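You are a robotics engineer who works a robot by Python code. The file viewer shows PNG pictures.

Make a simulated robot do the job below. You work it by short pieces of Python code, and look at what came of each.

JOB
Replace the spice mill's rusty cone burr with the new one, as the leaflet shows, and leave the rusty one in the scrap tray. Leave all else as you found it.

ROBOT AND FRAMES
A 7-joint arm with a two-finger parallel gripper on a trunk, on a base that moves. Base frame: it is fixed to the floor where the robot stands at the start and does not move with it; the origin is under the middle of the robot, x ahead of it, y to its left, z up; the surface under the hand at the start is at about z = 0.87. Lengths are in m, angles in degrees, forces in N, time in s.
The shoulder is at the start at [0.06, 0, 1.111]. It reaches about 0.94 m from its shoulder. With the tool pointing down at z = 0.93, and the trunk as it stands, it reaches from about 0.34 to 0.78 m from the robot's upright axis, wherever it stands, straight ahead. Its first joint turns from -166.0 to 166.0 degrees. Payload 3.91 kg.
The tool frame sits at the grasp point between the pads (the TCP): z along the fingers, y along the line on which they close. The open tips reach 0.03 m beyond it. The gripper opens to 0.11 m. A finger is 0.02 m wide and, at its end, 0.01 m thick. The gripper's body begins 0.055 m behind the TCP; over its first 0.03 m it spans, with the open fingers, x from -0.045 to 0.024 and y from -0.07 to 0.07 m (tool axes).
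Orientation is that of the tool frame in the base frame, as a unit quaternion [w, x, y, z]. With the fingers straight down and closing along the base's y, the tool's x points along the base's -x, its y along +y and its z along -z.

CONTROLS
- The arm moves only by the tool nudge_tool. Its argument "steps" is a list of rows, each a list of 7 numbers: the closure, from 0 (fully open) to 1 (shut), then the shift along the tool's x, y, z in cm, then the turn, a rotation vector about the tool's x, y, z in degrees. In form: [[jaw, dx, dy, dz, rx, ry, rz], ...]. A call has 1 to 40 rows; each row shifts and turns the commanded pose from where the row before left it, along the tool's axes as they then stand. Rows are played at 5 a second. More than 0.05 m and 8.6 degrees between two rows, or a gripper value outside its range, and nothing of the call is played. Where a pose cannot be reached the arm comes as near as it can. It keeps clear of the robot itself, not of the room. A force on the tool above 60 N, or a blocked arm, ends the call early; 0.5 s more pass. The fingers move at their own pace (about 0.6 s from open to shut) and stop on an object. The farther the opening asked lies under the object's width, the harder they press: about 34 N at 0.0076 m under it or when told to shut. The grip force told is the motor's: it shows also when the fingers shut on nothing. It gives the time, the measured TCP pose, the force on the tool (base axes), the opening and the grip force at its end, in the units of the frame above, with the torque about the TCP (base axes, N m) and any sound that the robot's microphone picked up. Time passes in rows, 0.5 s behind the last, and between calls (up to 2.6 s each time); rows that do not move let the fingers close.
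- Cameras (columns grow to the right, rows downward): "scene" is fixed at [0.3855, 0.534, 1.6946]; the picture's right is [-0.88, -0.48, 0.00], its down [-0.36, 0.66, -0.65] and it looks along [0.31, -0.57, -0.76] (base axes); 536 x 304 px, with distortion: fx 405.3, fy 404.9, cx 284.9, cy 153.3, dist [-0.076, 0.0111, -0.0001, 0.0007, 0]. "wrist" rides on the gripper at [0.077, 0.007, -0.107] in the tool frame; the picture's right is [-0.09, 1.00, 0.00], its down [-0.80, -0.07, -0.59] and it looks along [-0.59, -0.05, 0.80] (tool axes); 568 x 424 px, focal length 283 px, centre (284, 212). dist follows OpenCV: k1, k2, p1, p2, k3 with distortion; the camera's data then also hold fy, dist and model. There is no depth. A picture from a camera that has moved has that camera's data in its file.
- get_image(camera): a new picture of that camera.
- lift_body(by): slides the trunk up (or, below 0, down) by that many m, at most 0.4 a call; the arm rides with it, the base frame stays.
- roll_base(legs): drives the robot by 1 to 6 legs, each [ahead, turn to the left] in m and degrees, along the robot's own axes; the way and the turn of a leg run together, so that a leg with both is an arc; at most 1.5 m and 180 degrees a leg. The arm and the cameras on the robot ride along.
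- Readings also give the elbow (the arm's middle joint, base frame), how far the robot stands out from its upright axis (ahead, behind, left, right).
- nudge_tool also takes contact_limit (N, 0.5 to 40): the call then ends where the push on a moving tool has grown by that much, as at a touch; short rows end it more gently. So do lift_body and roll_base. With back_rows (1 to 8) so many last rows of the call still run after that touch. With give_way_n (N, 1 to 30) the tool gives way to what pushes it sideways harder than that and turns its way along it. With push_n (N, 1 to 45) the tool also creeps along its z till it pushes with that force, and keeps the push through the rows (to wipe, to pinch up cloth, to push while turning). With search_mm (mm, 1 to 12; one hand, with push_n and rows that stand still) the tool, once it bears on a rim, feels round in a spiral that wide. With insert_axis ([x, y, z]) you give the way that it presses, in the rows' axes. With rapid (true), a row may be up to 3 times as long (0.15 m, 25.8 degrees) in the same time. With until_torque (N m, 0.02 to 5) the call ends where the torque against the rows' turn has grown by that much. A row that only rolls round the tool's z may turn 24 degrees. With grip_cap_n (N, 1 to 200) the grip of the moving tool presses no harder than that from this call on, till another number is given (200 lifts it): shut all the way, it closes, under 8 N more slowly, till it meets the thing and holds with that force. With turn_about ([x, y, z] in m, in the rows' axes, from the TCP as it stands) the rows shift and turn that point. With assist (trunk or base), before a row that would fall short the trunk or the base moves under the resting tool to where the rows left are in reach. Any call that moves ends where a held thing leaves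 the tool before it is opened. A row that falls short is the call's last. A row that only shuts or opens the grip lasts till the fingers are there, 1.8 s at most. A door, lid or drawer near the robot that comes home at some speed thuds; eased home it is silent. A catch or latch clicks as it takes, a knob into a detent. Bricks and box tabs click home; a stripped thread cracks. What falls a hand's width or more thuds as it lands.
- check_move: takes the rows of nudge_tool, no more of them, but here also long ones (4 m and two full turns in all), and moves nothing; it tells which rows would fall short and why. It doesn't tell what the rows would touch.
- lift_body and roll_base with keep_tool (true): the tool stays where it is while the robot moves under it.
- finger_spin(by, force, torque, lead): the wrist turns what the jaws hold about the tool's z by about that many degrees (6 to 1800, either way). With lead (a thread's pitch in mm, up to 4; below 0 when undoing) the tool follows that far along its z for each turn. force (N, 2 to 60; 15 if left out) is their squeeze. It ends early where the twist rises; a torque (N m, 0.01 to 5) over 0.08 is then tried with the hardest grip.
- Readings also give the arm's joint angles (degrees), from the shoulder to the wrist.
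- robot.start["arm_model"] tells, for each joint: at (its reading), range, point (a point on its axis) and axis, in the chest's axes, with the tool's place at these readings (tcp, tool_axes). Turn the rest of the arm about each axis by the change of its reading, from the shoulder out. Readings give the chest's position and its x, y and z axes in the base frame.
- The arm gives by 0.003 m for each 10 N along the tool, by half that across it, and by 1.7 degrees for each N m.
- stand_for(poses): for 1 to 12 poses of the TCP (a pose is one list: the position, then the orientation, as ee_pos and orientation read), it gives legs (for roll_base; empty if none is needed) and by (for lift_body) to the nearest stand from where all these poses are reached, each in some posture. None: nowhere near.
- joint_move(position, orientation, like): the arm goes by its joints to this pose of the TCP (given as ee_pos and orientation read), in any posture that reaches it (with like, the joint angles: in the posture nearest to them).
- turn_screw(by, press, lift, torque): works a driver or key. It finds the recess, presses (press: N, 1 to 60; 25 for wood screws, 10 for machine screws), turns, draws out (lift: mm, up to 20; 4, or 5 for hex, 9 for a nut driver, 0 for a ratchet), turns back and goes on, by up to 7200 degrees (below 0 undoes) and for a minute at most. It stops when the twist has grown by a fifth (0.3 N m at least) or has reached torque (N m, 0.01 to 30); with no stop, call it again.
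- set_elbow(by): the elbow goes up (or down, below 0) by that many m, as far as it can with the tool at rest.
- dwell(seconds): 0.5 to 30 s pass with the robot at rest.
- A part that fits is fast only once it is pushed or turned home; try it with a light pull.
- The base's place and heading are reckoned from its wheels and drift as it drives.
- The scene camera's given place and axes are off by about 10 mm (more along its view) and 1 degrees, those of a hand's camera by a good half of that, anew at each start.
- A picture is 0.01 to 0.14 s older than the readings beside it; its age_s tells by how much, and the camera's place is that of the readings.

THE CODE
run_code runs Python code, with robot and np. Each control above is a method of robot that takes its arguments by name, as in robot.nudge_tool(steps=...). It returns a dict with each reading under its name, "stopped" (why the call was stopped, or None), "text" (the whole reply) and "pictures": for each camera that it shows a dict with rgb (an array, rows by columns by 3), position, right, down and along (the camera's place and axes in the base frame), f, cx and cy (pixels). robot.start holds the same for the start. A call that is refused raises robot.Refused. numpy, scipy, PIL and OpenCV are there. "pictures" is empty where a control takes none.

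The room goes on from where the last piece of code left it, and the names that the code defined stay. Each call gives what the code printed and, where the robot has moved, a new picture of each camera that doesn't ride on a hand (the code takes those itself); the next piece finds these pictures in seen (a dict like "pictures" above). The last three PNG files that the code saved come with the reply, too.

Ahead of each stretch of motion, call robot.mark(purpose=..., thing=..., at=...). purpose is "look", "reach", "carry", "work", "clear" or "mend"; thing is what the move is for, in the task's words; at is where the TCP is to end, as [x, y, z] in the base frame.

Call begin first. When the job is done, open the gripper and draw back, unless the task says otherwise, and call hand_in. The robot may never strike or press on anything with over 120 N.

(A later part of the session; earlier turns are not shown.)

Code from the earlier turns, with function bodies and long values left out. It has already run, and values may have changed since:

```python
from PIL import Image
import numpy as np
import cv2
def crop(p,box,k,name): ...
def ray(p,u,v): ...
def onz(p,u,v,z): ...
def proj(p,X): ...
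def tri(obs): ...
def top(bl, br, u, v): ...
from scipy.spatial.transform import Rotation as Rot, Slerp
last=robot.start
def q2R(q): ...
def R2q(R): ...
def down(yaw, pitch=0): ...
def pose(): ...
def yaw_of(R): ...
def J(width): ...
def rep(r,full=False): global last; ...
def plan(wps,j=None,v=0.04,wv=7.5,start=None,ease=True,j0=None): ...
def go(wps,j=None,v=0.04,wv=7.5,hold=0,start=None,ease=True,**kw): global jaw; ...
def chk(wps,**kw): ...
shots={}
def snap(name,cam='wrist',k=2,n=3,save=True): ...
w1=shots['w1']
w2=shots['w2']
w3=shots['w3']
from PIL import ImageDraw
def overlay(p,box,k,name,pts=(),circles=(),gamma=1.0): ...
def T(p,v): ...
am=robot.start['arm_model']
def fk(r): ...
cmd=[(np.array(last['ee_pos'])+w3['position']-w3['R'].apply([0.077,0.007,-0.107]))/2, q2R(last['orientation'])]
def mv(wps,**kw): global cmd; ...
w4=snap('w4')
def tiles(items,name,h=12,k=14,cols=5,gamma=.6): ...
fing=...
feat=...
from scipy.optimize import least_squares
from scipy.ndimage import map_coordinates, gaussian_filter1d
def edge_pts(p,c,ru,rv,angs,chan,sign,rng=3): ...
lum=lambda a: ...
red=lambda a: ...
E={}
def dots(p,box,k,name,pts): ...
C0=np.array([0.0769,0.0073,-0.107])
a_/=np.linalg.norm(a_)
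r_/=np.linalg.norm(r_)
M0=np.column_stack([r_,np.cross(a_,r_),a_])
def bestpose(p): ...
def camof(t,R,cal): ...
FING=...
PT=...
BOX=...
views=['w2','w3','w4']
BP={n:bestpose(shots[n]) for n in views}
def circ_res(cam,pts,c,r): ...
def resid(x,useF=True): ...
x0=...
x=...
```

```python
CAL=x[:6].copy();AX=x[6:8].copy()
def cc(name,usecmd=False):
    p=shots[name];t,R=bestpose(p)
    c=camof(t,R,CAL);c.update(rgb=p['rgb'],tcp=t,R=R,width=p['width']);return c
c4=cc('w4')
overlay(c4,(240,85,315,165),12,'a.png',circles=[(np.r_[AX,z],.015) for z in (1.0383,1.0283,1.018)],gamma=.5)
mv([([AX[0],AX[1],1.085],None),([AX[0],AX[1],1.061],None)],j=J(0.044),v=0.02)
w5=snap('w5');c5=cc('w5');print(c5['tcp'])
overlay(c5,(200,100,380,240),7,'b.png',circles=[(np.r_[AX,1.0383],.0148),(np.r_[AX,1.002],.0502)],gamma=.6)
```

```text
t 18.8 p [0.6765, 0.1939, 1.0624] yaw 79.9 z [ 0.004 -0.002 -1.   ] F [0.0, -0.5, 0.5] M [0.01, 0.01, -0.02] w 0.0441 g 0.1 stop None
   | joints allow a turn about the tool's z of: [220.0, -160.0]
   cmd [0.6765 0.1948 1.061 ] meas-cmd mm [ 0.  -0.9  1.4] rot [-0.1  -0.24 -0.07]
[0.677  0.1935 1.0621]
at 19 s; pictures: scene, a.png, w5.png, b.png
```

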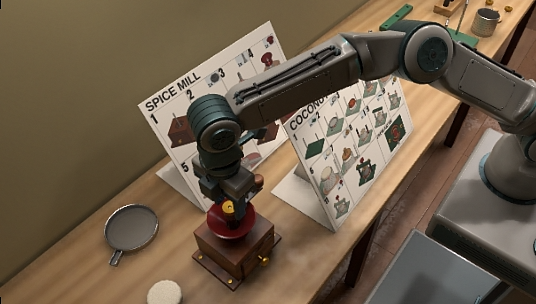

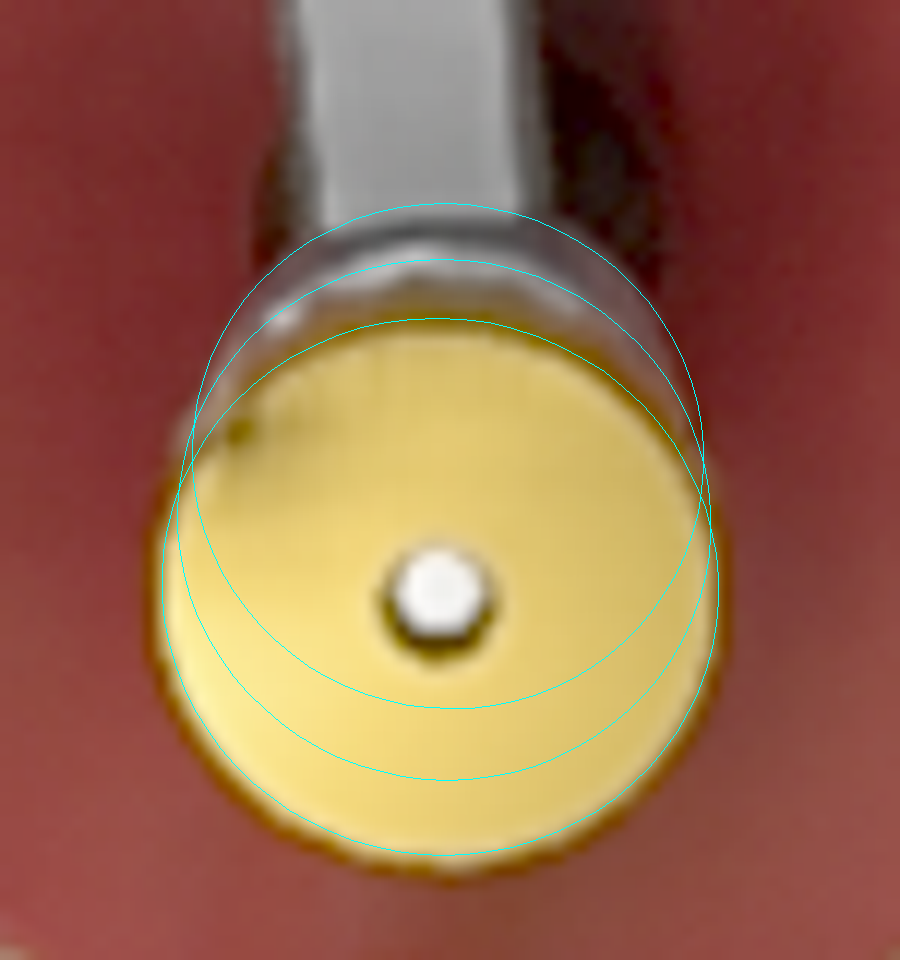

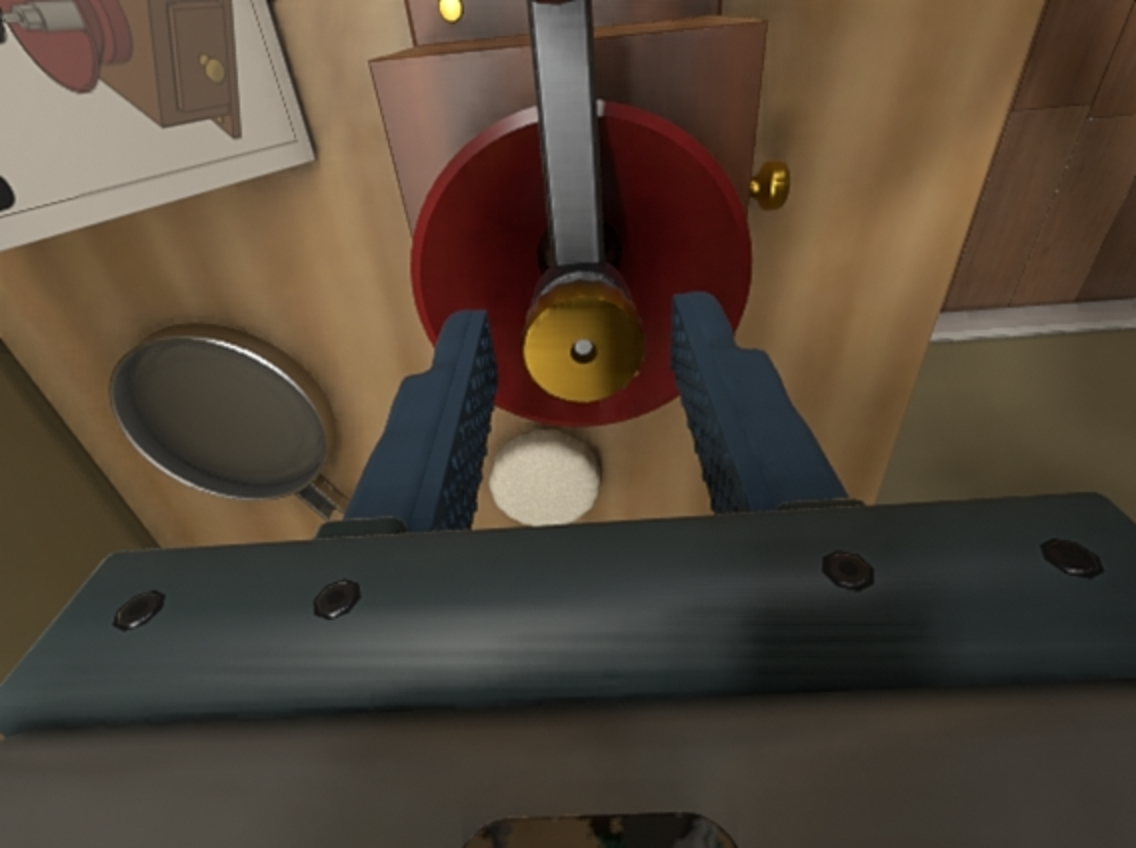

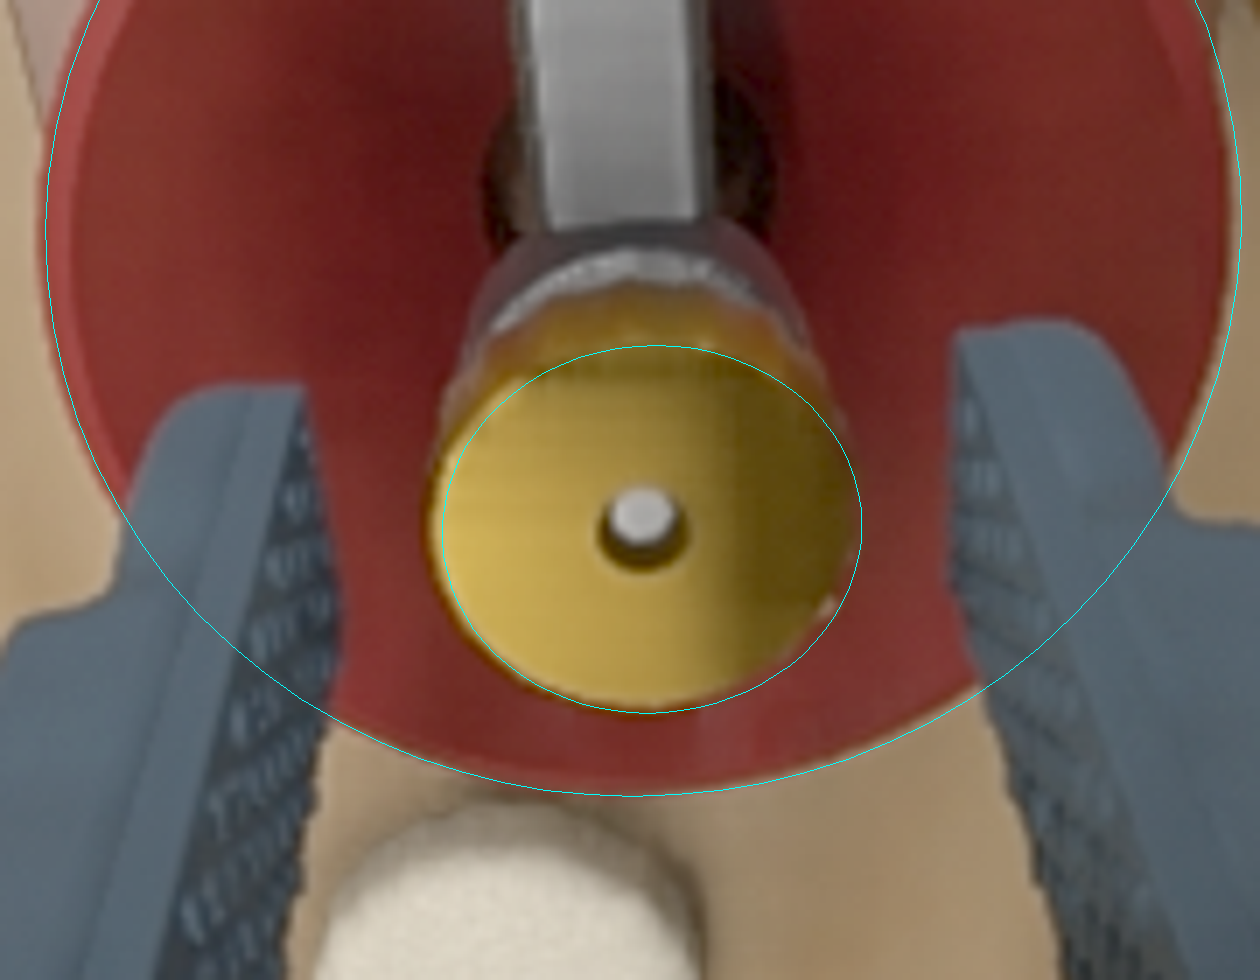

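```python
CT=camof(np.zeros(3),Rot.identity(),CAL)
print('nut in tool',onz(CT,291.4,174.8,.0238))
robot.mark(purpose='work',thing="spice mill's nut (unscrew)",at=[0.6765,0.195,1.065])
mv([([AX[0]+.0002,AX[1]+.001,1.0597],None)],j=J(0.038))
r=rep(robot.finger_spin(by=-360,force=15,torque=0.6,lead=-1.5),True)
w6=snap('w6',save=False);c6=cc('w6');print(c6['tcp'],yaw_of(c6['R']))
overlay(c6,(200,80,380,240),6,'b.png',circles=[(np.r_[AX,1.0383],.0148),(np.r_[AX,1.002],.0502)],gamma=.6)
```

```text
nut in tool [-0.0001  0.0004  0.0238]
t 19.6 p [0.6778, 0.196, 1.0609] yaw 79.9 z [ 0.004 -0.002 -1.   ] F [0.0, 0.1, -0.6] M [0.01, 0.03, 0.01] w 0.0385 g 0.0 stop None
   | joints allow a turn about the tool's z of: [220.0, -150.0]
   cmd [0.6767 0.1958 1.0597] meas-cmd mm [1.1 0.2 1.2] rot [-0.1  -0.24 -0.07]
t: 61.5
ee_pos: [0.6757, 0.1943, 1.0622]
orientation: [0.004, -0.647, 0.763, 0.002]
contact_force: [0.5, 0.1, -0.6]
mean force: [0.11, -0.18, -0.17]
moment: [-0.01, -0.03, 0.0]
gripper_width: 0.0468
gripper_force: 0.0
joint angles: [-40.1, 52.4, 23.1, 54.4, -18.5, 75.8, -31.3]
elbow: [0.4403, -0.0661, 1.3145]
trunk travel left (down, up): [-0.556, 0.054]
robot x, y, heading: [0.112, -0.2284, -10.0]
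stands out: [0.542, 0.259, 0.566, 0.258]
chest position: [0.1092, -0.2275, 1.1113]
chest axes: [[0.9854, -0.1704, -0.0001], [0.1704, 0.9854, -0.0003], [0.0001, 0.0002, 1.0]]
fingers rolled: -360.0
strokes: 6
[0.6763 0.1948 1.062 ] 80.5703711940194
at 62 s; pictures: scene, b.png
```

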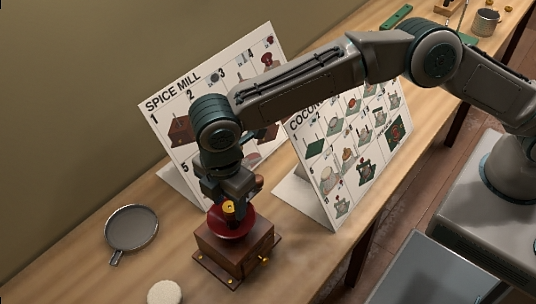

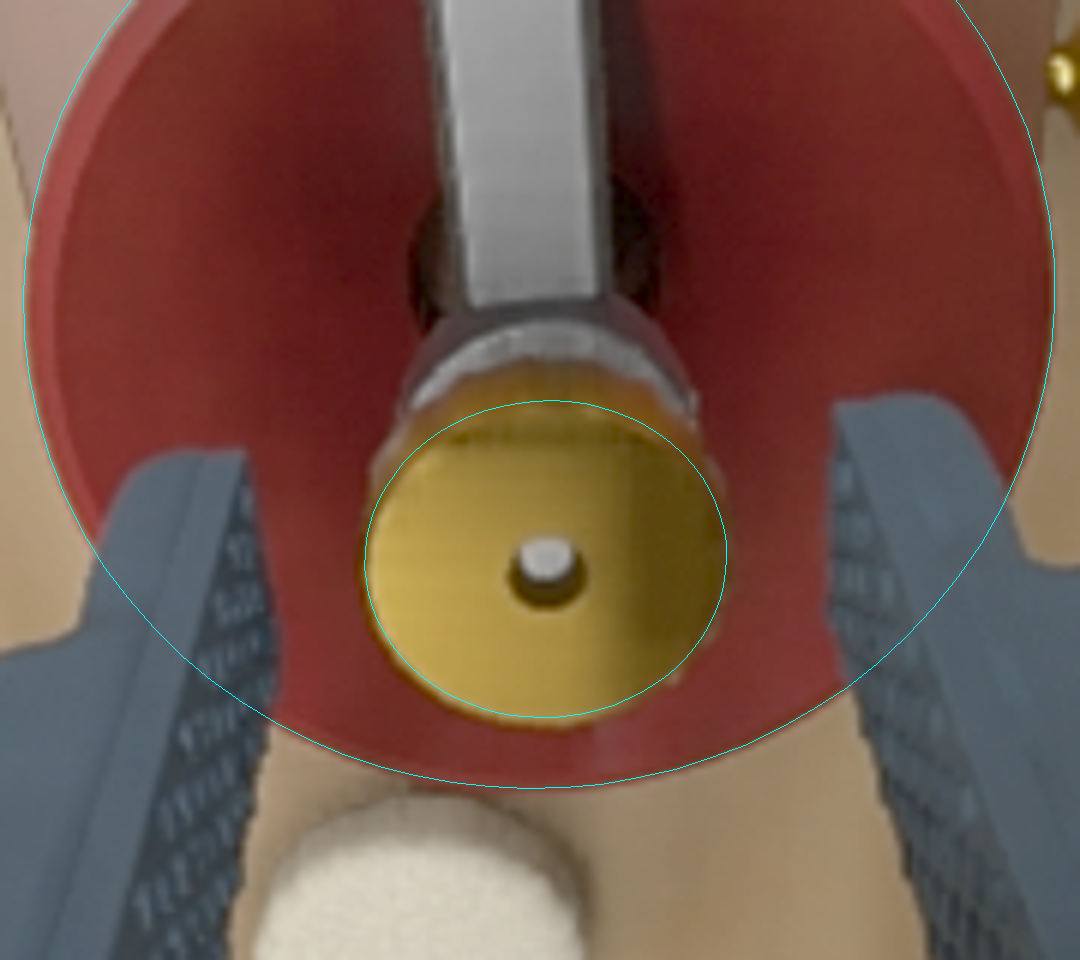

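```python
yel=lambda a:a[...,1]-0.35*a[...,0]
def fitc(cam,pts,r=None,z=None,xy=None,x0=None):
    def un(x):
        x=list(x);c=list(xy) if xy is not None else [x.pop(0),x.pop(0)]
        c.append(z if z is not None else x.pop(0));rr=r if r is not None else x.pop(0);return np.array(c),rr
    g=([] if xy is not None else list(x0[:2]))+([] if z is not None else [x0[2]])+([] if r is not None else [x0[3]])
    so=least_squares(lambda x:circ_res(cam,pts,*un(x)),g,x_scale=.001,loss='soft_l1',f_scale=.4);return un(so.x)+(np.std(so.fun),)
def circ_edges(cam,c,r,angs,chan,sign,rng=3):
    a=chan(cam['rgb'].astype(float));out=[]
    for t in np.radians(angs):
        e=np.array([np.cos(t),np.sin(t),0]);q=proj(cam,c+r*e);n=proj(cam,c+(r+.001)*e)-q;n/=np.linalg.norm(n)
        if not(rng<q[0]<567-rng and rng<q[1]<423-rng): continue
        ss=np.arange(-rng,rng+.01,.1);P=q+ss[:,None]*n;val=map_coordinates(a,[P[:,1],P[:,0]],order=3);g=sign*np.gradient(gaussian_filter1d(val,3));i=np.argmax(g)
        if 1<i<len(ss)-2: out.append(P[i])
    return np.array(out)
for c,z in((c5,1.0383),(c6,1.04)):
    hp=circ_edges(c,np.r_[AX,1.002],.0502,list(range(-80,0,6))+list(range(55,105,6))+list(range(160,240,6)),red,-1)
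    h=fitc(c,hp,r=.0502,x0=[*AX,1.002]);print('hopper',h)
    npts=circ_edges(c,np.r_[h[0][:2],z],.0148,range(20,140,6),yel,-1)
    n=fitc(c,npts,r=.0148,xy=h[0][:2],x0=[*AX,z]);print('nut',n,'above rim',n[0][2]-h[0][2])
```

```text
hopper (array([0.677 , 0.1943, 1.0019]), 0.0502, np.float64(0.2355944844175677))
nut (array([0.677 , 0.1943, 1.0379]), 0.0148, np.float64(0.2661635060029128)) above rim 0.03598096914022597
hopper (array([0.6765, 0.1953, 1.0019]), 0.0502, np.float64(0.40540193980520595))
nut (array([0.6765, 0.1953, 1.0386]), 0.0148, np.float64(0.22151401791519607)) above rim 0.03665121145863015
at 62 s; pictures: none, as the robot has not moved
```

```python
r=rep(robot.finger_spin(by=-1080,force=15,lead=-1.0),True)
w7=snap('w7',save=False);c7=cc('w7');print(c7['tcp'],yaw_of(c7['R']))
overlay(c7,(200,80,380,240),6,'b.png',circles=[(np.r_[AX,1.0383],.0148),(np.r_[AX,1.002],.0502)],gamma=.6)
```

```text
t: 123.6
ee_pos: [0.6764, 0.1943, 1.0647]
orientation: [-0.007, 0.965, 0.262, 0.002]
contact_force: [0.1, 1.2, -0.4]
mean force: [0.0, -0.15, 0.09]
moment: [0.01, -0.01, 0.02]
gripper_width: 0.0456
gripper_force: 0.1
joint angles: [-32.9, 55.5, 40.6, 54.6, -32.5, 78.8, -154.8]
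elbow: [0.4634, -0.0883, 1.3035]
trunk travel left (down, up): [-0.556, 0.054]
robot x, y, heading: [0.1119, -0.2284, -10.0]
stands out: [0.576, 0.259, 0.579, 0.258]
chest position: [0.1092, -0.2275, 1.1113]
chest axes: [[0.9854, -0.1703, -0.0001], [0.1703, 0.9854, -0.0003], [0.0001, 0.0002, 1.0]]
fingers rolled: -850.0
strokes: 6
[0.6765 0.1944 1.0647] -149.6026755684384
at 124 s; pictures: scene, b.png
```

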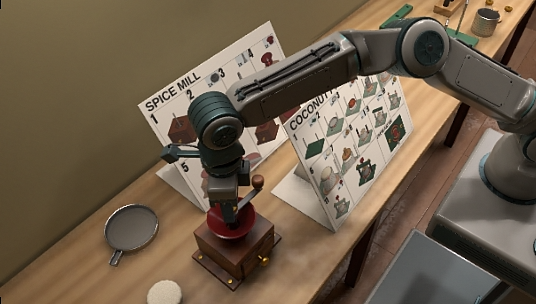

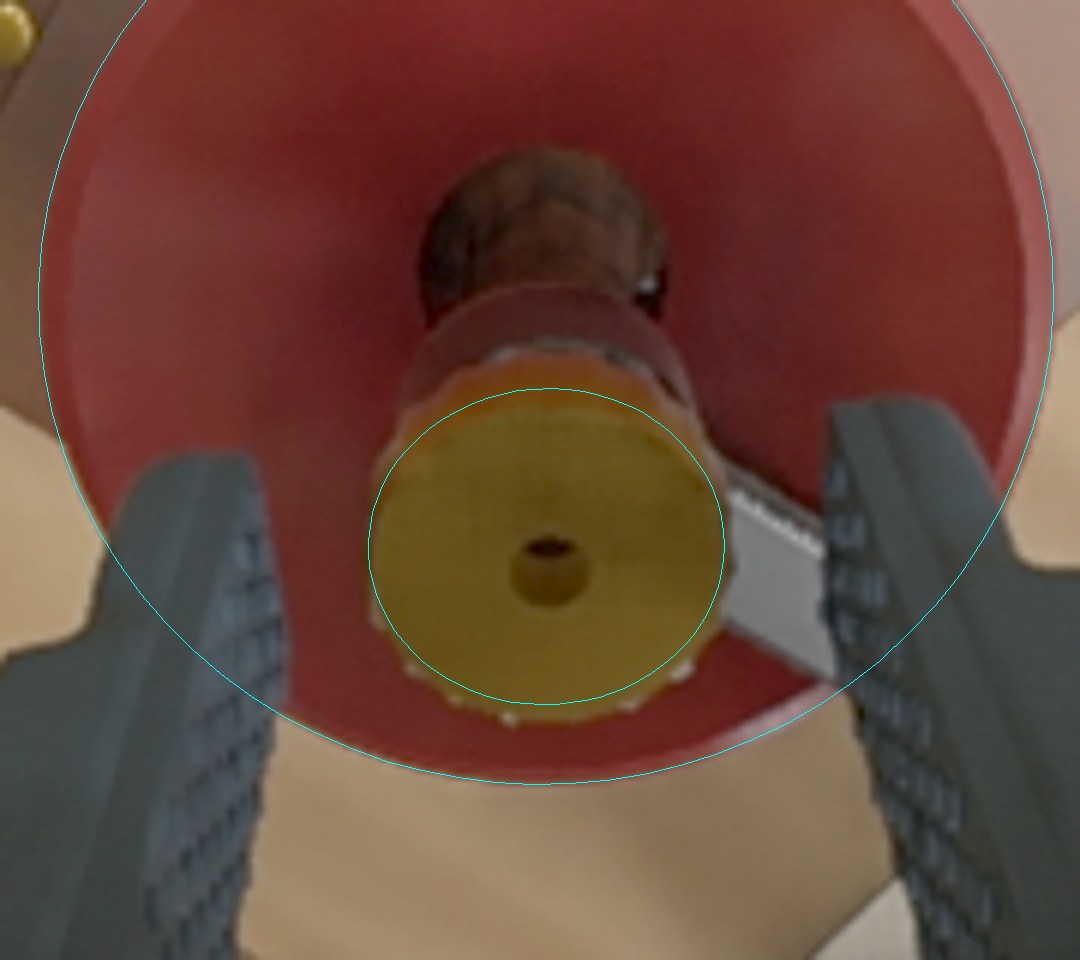

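```python
r=rep(robot.finger_spin(by=-1080,force=15,lead=-1.0),True)
w8=snap('w8',save=False);c8=cc('w8');print(c8['tcp'],yaw_of(c8['R']))
overlay(c8,(200,80,380,240),6,'b.png',circles=[(np.r_[AX,1.044],.0148),(np.r_[AX,1.002],.0502)],gamma=.6)
```

```text
t: 166.7
ee_pos: [0.6767, 0.1942, 1.0706]
orientation: [-0.003, 0.964, 0.267, -0.001]
contact_force: [-0.1, -0.4, -0.6]
moment: [0.0, 0.04, -0.03]
gripper_width: 0.0295
gripper_force: 12.4
joint angles: [-34.0, 55.6, 39.4, 52.7, -31.6, 80.4, -156.1]
elbow: [0.459, -0.0826, 1.3012]
trunk travel left (down, up): [-0.556, 0.054]
robot x, y, heading: [0.1119, -0.2284, -10.0]
stands out: [0.577, 0.259, 0.582, 0.258]
chest position: [0.1091, -0.2275, 1.1113]
chest axes: [[0.9854, -0.1704, 0.0], [0.1704, 0.9854, -0.0003], [0.0001, 0.0002, 1.0]]
fingers rolled: -540.0
strokes: 4
stopped: it has come off its thread and is still held
[0.677  0.195  1.0702] -149.08211486610804
at 167 s; pictures: scene, b.png
```

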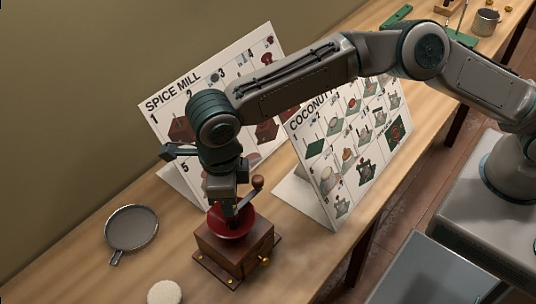

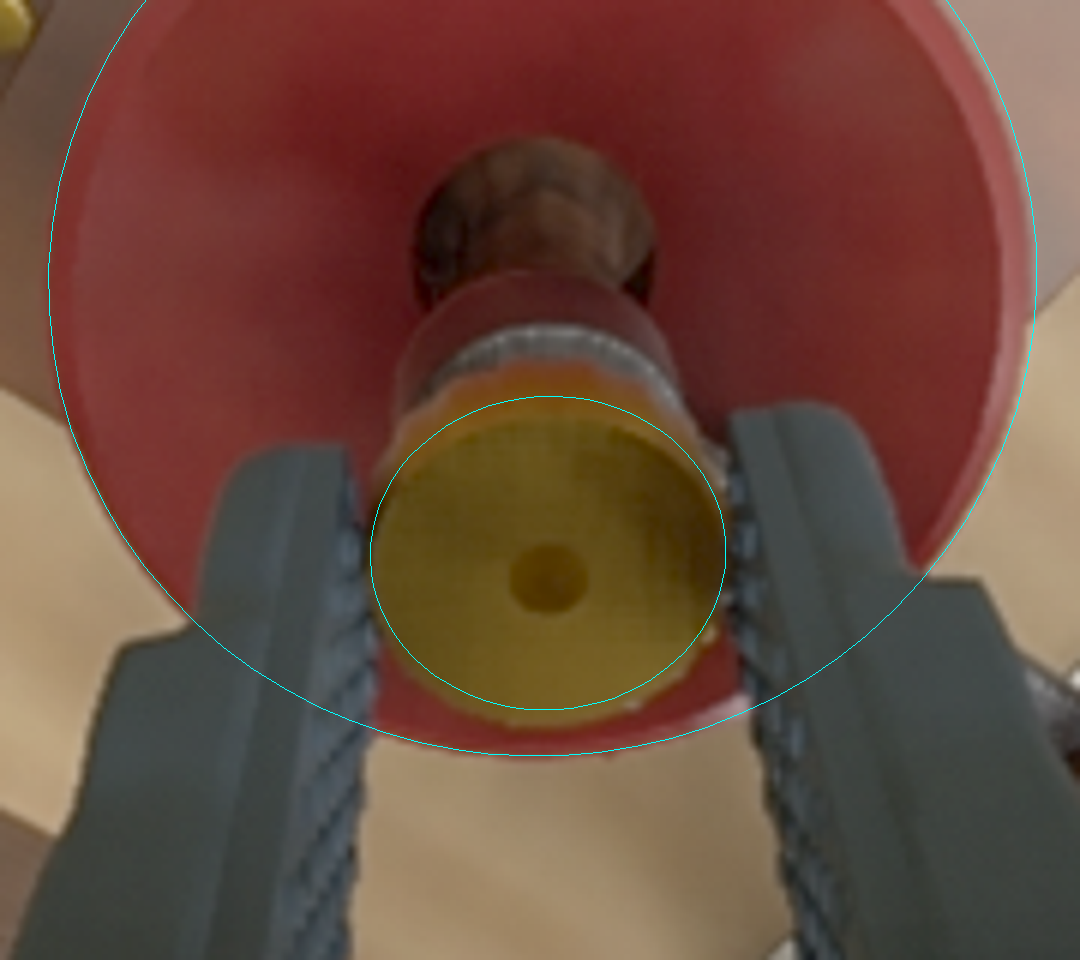

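```python
AX=np.array([0.6767,0.1947])
ex=np.array([np.cos(np.radians(-10)),np.sin(np.radians(-10))]);ey=np.array([-ex[1],ex[0]])
def TB(a,b,z): return np.r_[AX+a*ex+b*ey,z]
def inTB(X): d=np.array(X[:2])-AX;return np.array([d@ex,d@ey,X[2]])
c3=cc('w3');c2=cc('w2')
print('edge',inTB(onz(c4,474,0,.87)),inTB(onz(c4,421,215,.87)))
print('leaflet foot',inTB(onz(c3,158,105.5,.872)),'knob',inTB(tri([(c3,189,153),(c2,468,9)])[0]))
print('nut in tool',onz(CT,290.8,175.8,.0232))
cmd=[np.array([AX[0],AX[1],1.0704]),c8['R']];jaw=1.0
NUT=TB(-0.155,-0.06,0)
wps=[(TB(0,0,1.09),down(210.9)),(TB(-.07,-.025,1.095),down(160)),(TB(-.15,-.058,1.03),down(100)),(TB(-.155,-.06,.96),down(80)),(TB(-.155,-.06,.913),down(80))]
chk(wps);chk([(TB(-.15,.12,1.1),down(120)),(TB(-.15,.12,.93),down(80))])
```

```text
edge [-0.1956 -0.0534  0.87  ] [-0.1989  0.2122  0.87  ]
leaflet foot [ 0.0379 -0.1638  0.872 ] knob [ 0.0001 -0.0837  1.042 ]
nut in tool [-0.0003  0.      0.0232]
22 every row is in reach
20 every row is in reach
at 167 s; pictures: scene
```

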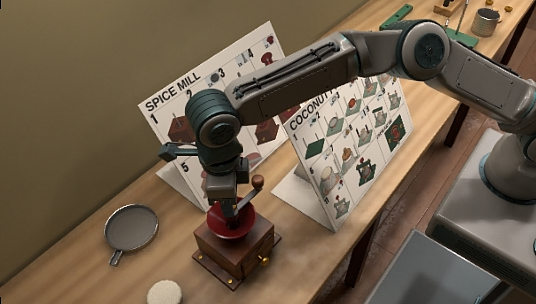

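```python
NUT=TB(-0.145,-0.06,0.903)
robot.mark(purpose='carry',thing="spice mill's nut",at=[float(a) for a in NUT])
wps=[(TB(0,0,1.09),down(210.9)),(TB(-.07,-.025,1.095),down(160)),(TB(-.145,-.058,1.03),down(100)),(TB(-.145,-.06,.96),down(80)),(TB(-.145,-.06,.913),down(80))]
mv(wps,j=1.0,v=[.015,.04,.04,.035,.025])
r=mv([(TB(-.145,-.06,.896),None)],v=.002,ease=False,contact_limit=3)
w9=snap('w9');print(cc('w9')['tcp'])
```

```text
t 171.8 p [0.5226, 0.1593, 0.913] yaw 80.2 z [ 0.  0. -1.] F [-0.4, 0.3, -0.6] M [-0.01, 0.02, 0.01] w 0.0292 g 32.9 stop None
   | joints allow a turn about the tool's z of: [250.0, -190.0]
   cmd [0.5235 0.1608 0.913 ] meas-cmd mm [-0.9 -1.5  0. ] rot [0.   0.   0.18]
t 173.5 p [0.5244, 0.1602, 0.9069] yaw 80.2 z [ 0.  0. -1.] F [0.0, -1.2, 1.0] M [-0.01, 0.0, -0.01] w 0.0292 g 32.9 stop stopped in row 6: the force on the tool changed by as much as was asked; the commanded pose now lies on the row's line, as far along as the tool got
   | joints allow a turn about the tool's z of: [250.0, -190.0]
   | stopped in row 6: the force on the tool changed by as much as was asked; the commanded pose now lies on the row's line, as far along as the tool got
   cmd [0.5244 0.1602 0.9069] meas-cmd mm [0. 0. 0.] rot [0. 0. 0.]
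[0.5247 0.1601 0.9071]
at 174 s; pictures: scene, w9.png
```

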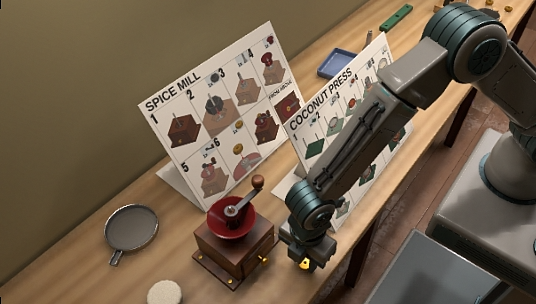

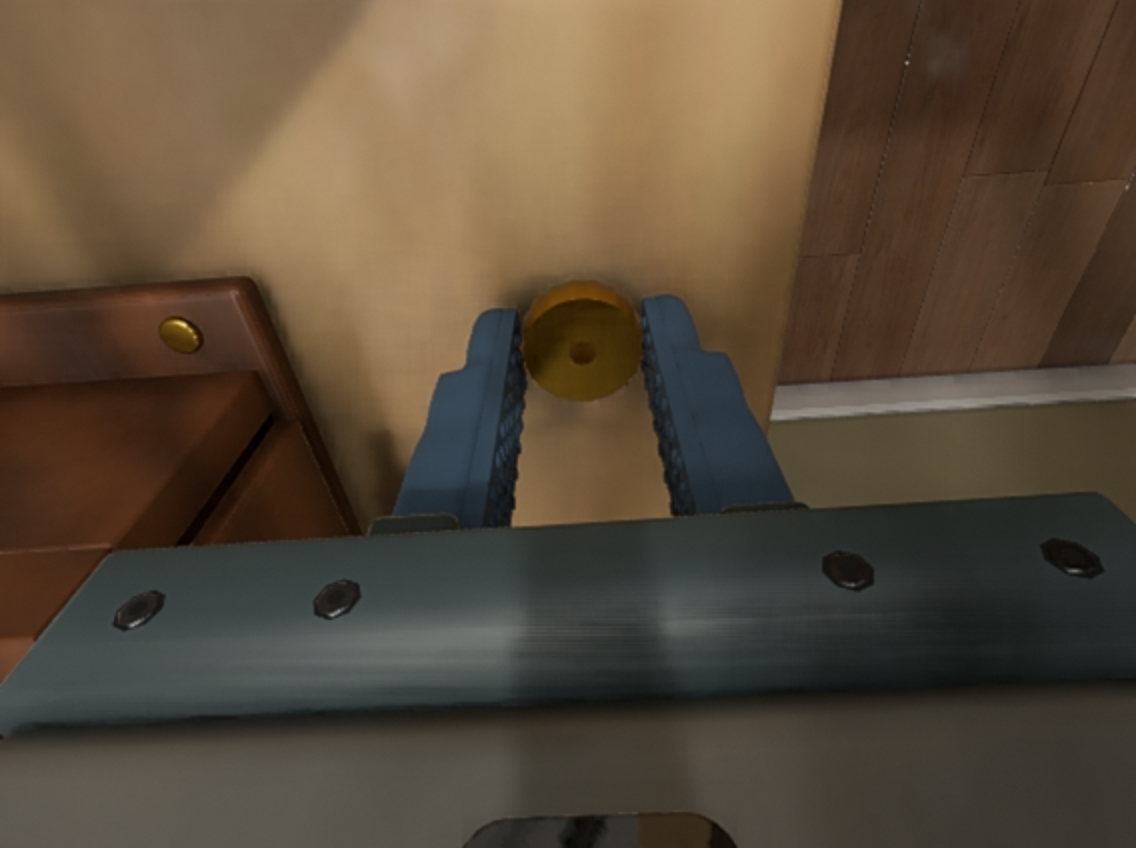

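```python
NUT=np.array([0.5240,0.1604,0.907]);cmd=[NUT.copy(),down(80)]
robot.mark(purpose='clear',thing="spice mill's nut",at=[0.524,0.160,0.95])
rep(robot.nudge_tool(steps=[[J(.046),0,0,0,0,0,0]]));jaw=J(.046)
robot.mark(purpose='reach',thing="spice mill's crank",at=[float(AX[0]),float(AX[1]),1.045])
mv([(TB(-.145,-.06,.96),None),(TB(-.135,-.04,1.06),None),(TB(-.07,-.005,1.095),None),(TB(-.01,0,1.09),None),(TB(0,0,1.078),None)],v=[.03,.04,.04,.035,.02])
snap('w10');c10=cc('w10');print(c10['tcp'])
overlay(c10,(240,100,330,190),12,'a.png',circles=[(np.r_[AX,1.027],.015)],gamma=.6)
```

```text
t 173.8 p [0.5244, 0.1605, 0.9067] yaw 80.2 z [ 0.  0. -1.] F [0.6, 0.8, 0.6] M [0.0, -0.01, -0.02] w 0.0464 g 0.0 stop None
   | mean force: [0.16, 0.29, 0.51]
   | joints allow a turn about the tool's z of: [250.0, -190.0]
t 176.5 p [0.6774, 0.1942, 1.0778] yaw 80.5 z [ 0.001 -0.002 -1.   ] F [0.3, 0.3, 0.3] M [-0.01, -0.02, -0.02] w 0.0464 g 0.0 stop None
   | joints allow a turn about the tool's z of: [230.0, -150.0]
   cmd [0.6767 0.1947 1.078 ] meas-cmd mm [ 0.7 -0.5 -0.2] rot [-0.09 -0.07  0.51]
[0.6774 0.1948 1.0774]
at 176 s; pictures: scene, w10.png, a.png
```

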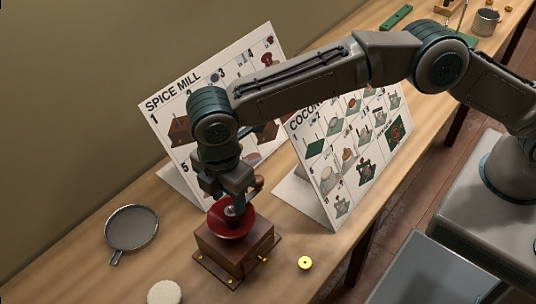

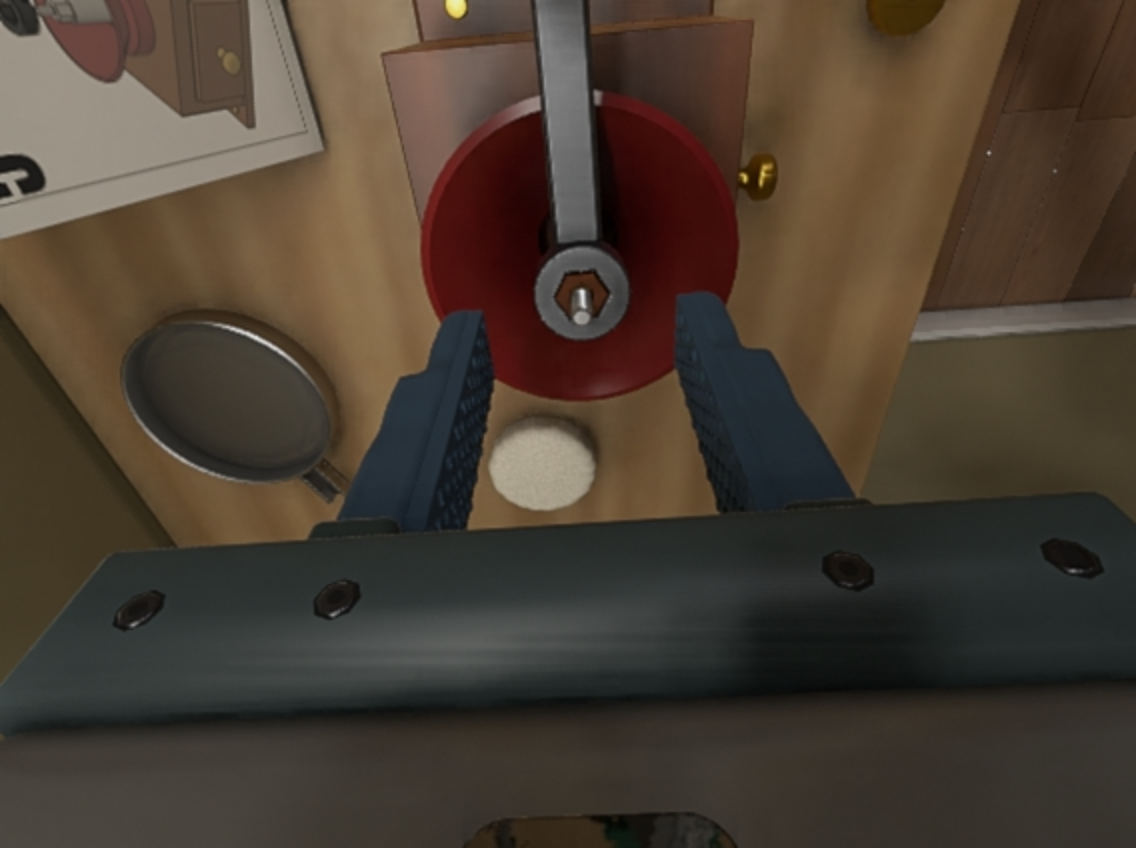

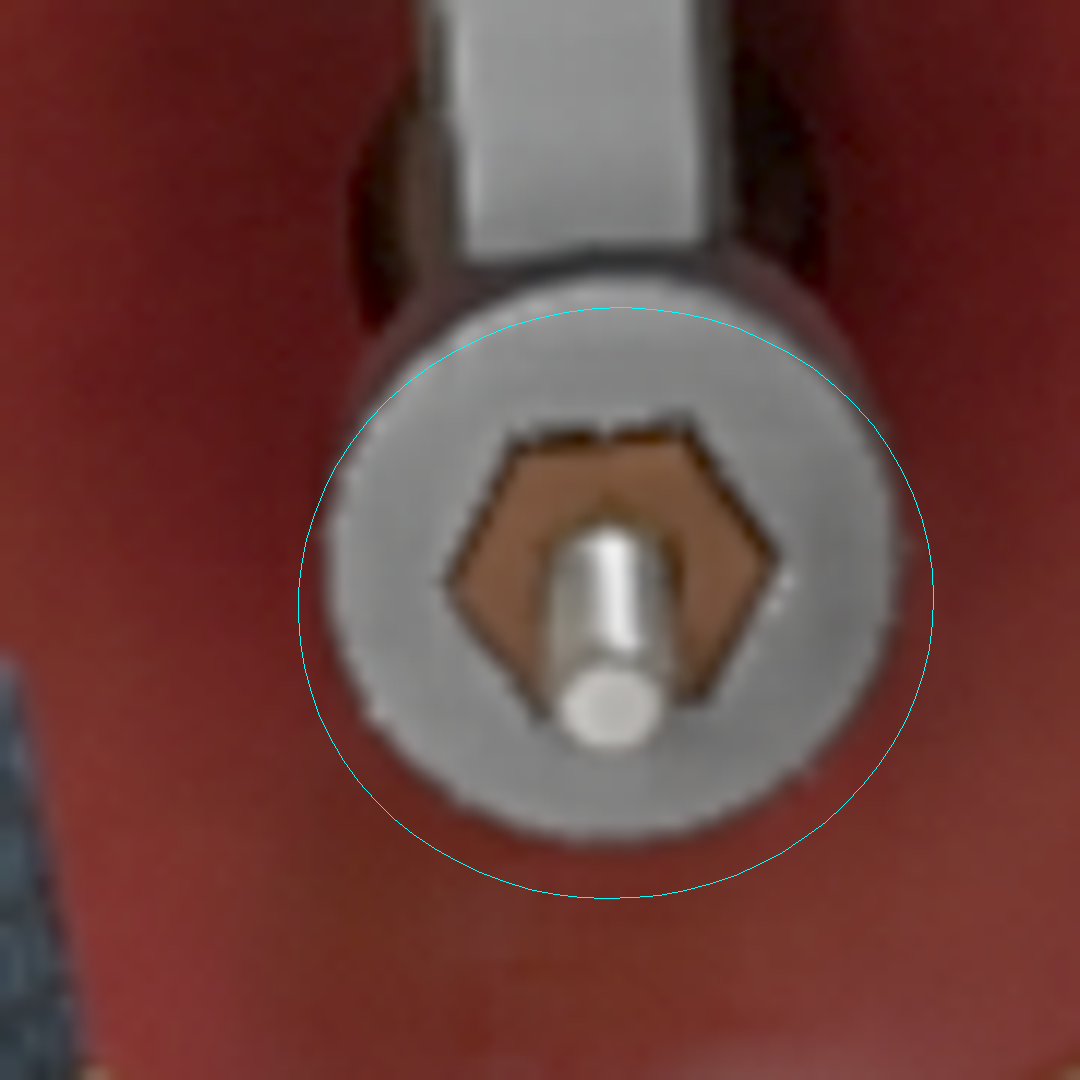

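```python
def hopfit(c,angs):
    hp=circ_edges(c,np.r_[AX,1.002],.0502,angs,red,-1);return fitc(c,hp,r=.0502,x0=[*AX,1.002])
h=hopfit(c10,list(range(-80,20,6))+list(range(50,110,6))+list(range(140,240,6)));print('hopper',h)
grey=lambda a:a[...,1]
hp=circ_edges(c10,np.r_[AX,1.0225],.014,range(0,360,8),grey,-1)
hb=fitc(c10,hp,xy=h[0][:2],x0=[*AX,1.0225,.014]);print('hub',hb)
print('hub free',fitc(c10,hp,z=hb[0][2],x0=[*AX,1.0225,.014]))
cr=lambda u,v,box,k:(u/k+box[0]-.5,v/k+box[1]-.5)
hexp=np.array([onz(c10,*cr(u,v,(240,100),12),hb[0][2]) for u,v in[(513,432),(690,420),(783,558),(705,705),(537,718),(443,580)]])
d=hexp[:,:2]-hexp[:,:2].mean(0);print('hex r',np.linalg.norm(d,axis=1),'ang',np.degrees(np.arctan2(d[:,1],d[:,0])).round(1),hexp.mean(0))
def zon(c,u,v,xy):
    o,d=ray(c,u,v);t=((np.array(xy)-o[:2])@d[:2])/(d[:2]@d[:2]);return o+d*t
print('shaft tip',zon(c10,*cr(610,708,(240,100),12),h[0][:2]))
# hub's lower and upper edge on the camera's side in w7,w8
for c,vs in((c7,(283,343)),(c8,(270,324))):
    e=-c['R'].apply([-1,0,0])[:2]
    print([zon(c,*cr(545,v,(200,80),6),AX+e*hb[1])[2] for v in vs])
print('arm top at hub',zon(c10,*cr(590,250,(240,100),12),h[0][:2]-ey*hb[1]))
for u,v in [(267,0),(295,0),(275,118),(301,118)]: print(inTB(onz(c10,u,v,1.018)))
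print('knob',[inTB(onz(c3,192,152,z)) for z in(1.04,1.05,1.06)],'arm end',inTB(onz(c3,193,132.5,1.018)))
print('nut on table',[onz(c10,452,2,z) for z in (.88,.884)])
```

```text
hopper (array([0.6773, 0.1953, 1.0018]), 0.0502, np.float64(0.7895014778103825))
hub (array([0.6773, 0.1953, 1.0203]), np.float64(0.014189630645876016), np.float64(0.6612300877931326))
hub free (array([0.6769, 0.1954, 1.0203]), np.float64(0.014108941430648975), np.float64(0.46871241526291313))
hex r [0.0086 0.0085 0.0084 0.0086 0.0087 0.0083] ang [ -70.2 -129.5  170.4  109.4   50.8  -11.3] [0.6769 0.1952 1.0203]
shaft tip [0.6773 0.1953 1.0348]
[np.float64(1.0137693087254167), np.float64(1.027827676853403)]
[np.float64(1.0151403139458872), np.float64(1.0280605855309688)]
arm top at hub [0.6745 0.1814 1.0149]
[ 0.0062 -0.0693  1.018 ]
[-0.0063 -0.0684  1.018 ]
[ 0.0076 -0.0164  1.018 ]
[-0.0069 -0.0153  1.018 ]
knob [array([-0.0025, -0.0819,  1.04  ]), array([-0.0081, -0.0803,  1.05  ]), array([-0.0136, -0.0787,  1.06  ])] arm end [-0.01   -0.0878  1.018 ]
nut on table [array([0.5265, 0.1639, 0.88  ]), array([0.5284, 0.1634, 0.884 ])]
at 176 s; pictures: none, as the robot has not moved
```

```python
def rowedge(c,v,u0,u1,sign,vertical=False):
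    a=c['rgb'].astype(float)[...,1];ss=np.arange(u0,u1,.1)
    val=map_coordinates(a,[ss,np.full_like(ss,v)] if vertical else [np.full_like(ss,v),ss],order=3);g=sign*np.gradient(gaussian_filter1d(val,3));return ss[np.argmax(g)]
L=[(rowedge(c10,v,262,285,1),v) for v in range(2,116,8)];Rr=[(rowedge(c10,v,288,305,-1),v) for v in range(2,116,8)]
F3=[(u,rowedge(c3,u,147+(u-208)*.385,156+(u-208)*.385,-1,True)) for u in list(range(234,262,3))]
N3=[(u,rowedge(c3,u,136+(u-208)*.385,145+(u-208)*.385,1,True)) for u in list(range(212,264,4))]
dots(c3,(170,120,310,200),9,'a.png',np.array(F3+N3));dots(c10,(240,0,330,130),7,'b.png',np.array(L+Rr))
def plane(c,pts):
    D=np.array([ray(c,u,v)[1] for u,v in pts]);n=np.linalg.svd(D)[2][-1];return n,n@c['position']
for A,B in((L,F3),(Rr,N3)):
    n1,d1=plane(c10,A);n2,d2=plane(c3,B)
    for b in(-.015,-.08):
        print(inTB(np.linalg.solve(np.array([n1,n2,[*ey,0]]),[d1,d2,AX@ey+b])),end=' ')
    print()
sc=snap('s10','scene',save=False);crop(sc,(200,160,280,250),10,'c.png')
```

```text
[ 0.0058 -0.015   1.0143] [ 0.0065 -0.08    1.01  ] 
[-0.0053 -0.015   1.0125] [-0.0044 -0.08    1.0079]
at 176 s; pictures: a.png, b.png, c.png
```

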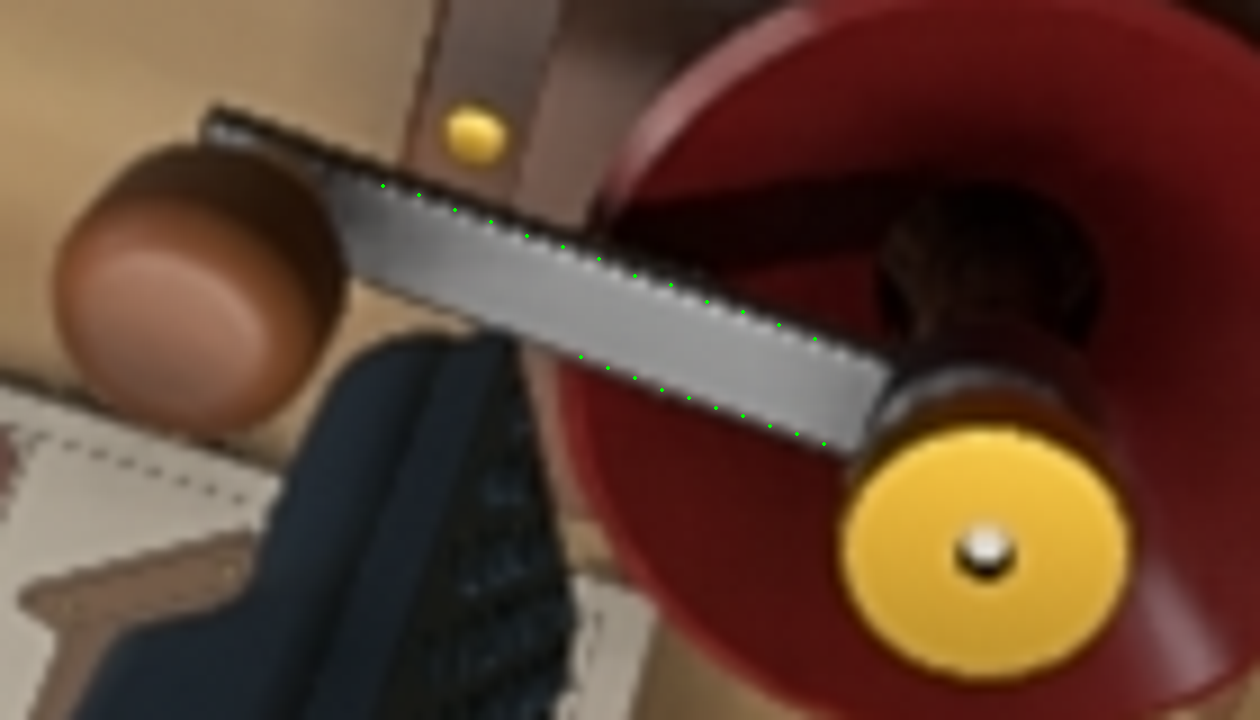

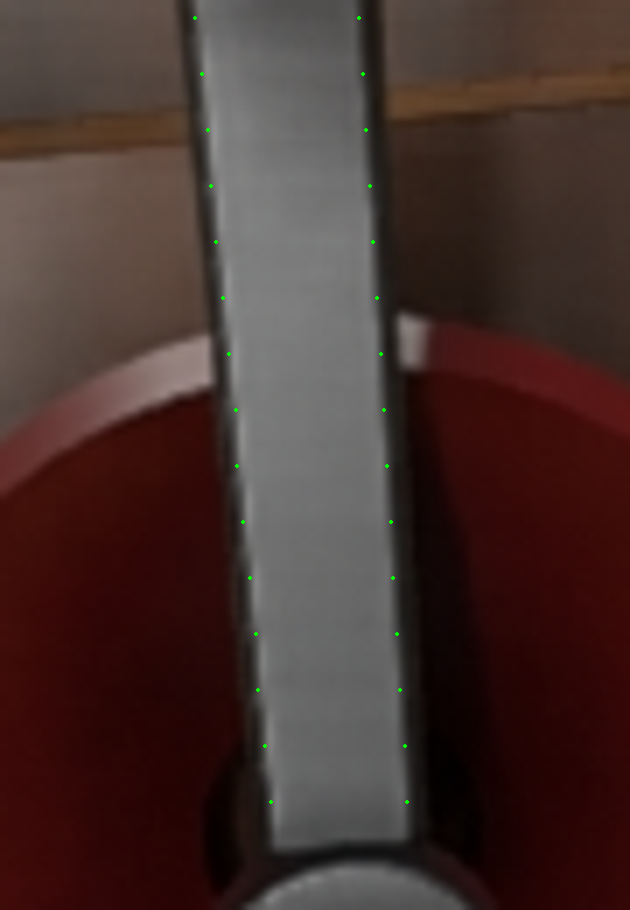

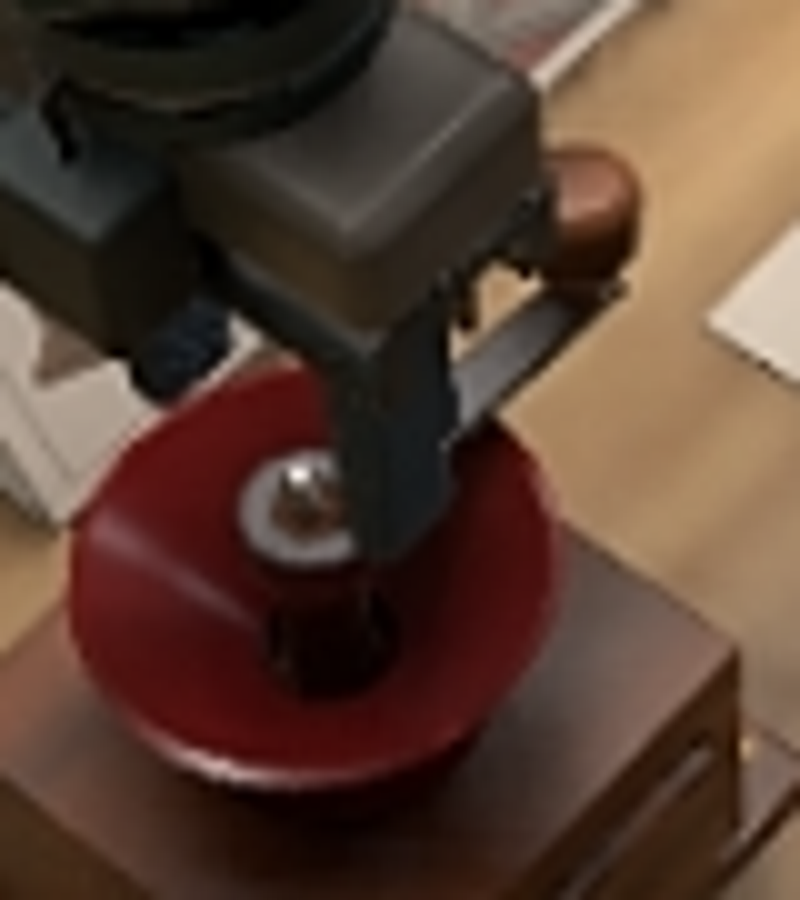

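```python
mv([(TB(0,0,1.0418),down(79.6))],j=J(.04),v=.015)
rep(robot.nudge_tool(steps=[[1,0,0,0,0,0,0]]));jaw=1.0
snap('w11',save=False);c11=cc('w11');print(c11['tcp'])
crop(c11,(220,100,360,230),7,'a.png')
robot.mark(purpose='carry',thing="spice mill's crank",at=[float(a) for a in TB(-.145,.055,.905)])
mv([(TB(0,0,1.058),None),(TB(0,0,1.08),None)],v=[.004,.01],contact_limit=8)
snap('w12',save=False);c12=cc('w12');print(c12['tcp'])
crop(c12,(220,100,360,230),7,'b.png')
```

```text
t 177.8 p [0.677, 0.1937, 1.0403] yaw 79.9 z [ 0.001 -0.002 -1.   ] F [0.2, 0.5, 0.5] M [-0.01, 0.03, -0.02] w 0.0403 g 0.1 stop None
   | joints allow a turn about the tool's z of: [230.0, -150.0]
   cmd [0.6767 0.1947 1.0418] meas-cmd mm [ 0.3 -1.  -1.5] rot [-0.09 -0.07  0.26]
t 178.3 p [0.6771, 0.1939, 1.0408] yaw 79.9 z [ 0.001 -0.002 -1.   ] F [1.1, -0.7, 0.1] M [0.02, 0.01, -0.01] w 0.0271 g 34.3 stop None
   | mean force: [0.13, -0.16, -0.08]
   | joints allow a turn about the tool's z of: [230.0, -150.0]
[0.6772 0.1944 1.0413]
t 180.7 p [0.6769, 0.1955, 1.0807] yaw 79.9 z [ 0.001 -0.002 -1.   ] F [-1.0, 0.1, -1.1] M [0.05, 0.0, 0.0] w 0.0271 g 33.7 stop None
   | joints allow a turn about the tool's z of: [230.0, -150.0]
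   cmd [0.6767 0.1947 1.08  ] meas-cmd mm [0.2 0.8 0.7] rot [-0.09 -0.07  0.26]
[0.6773 0.1944 1.0794]
at 181 s; pictures: scene, a.png, b.png
```

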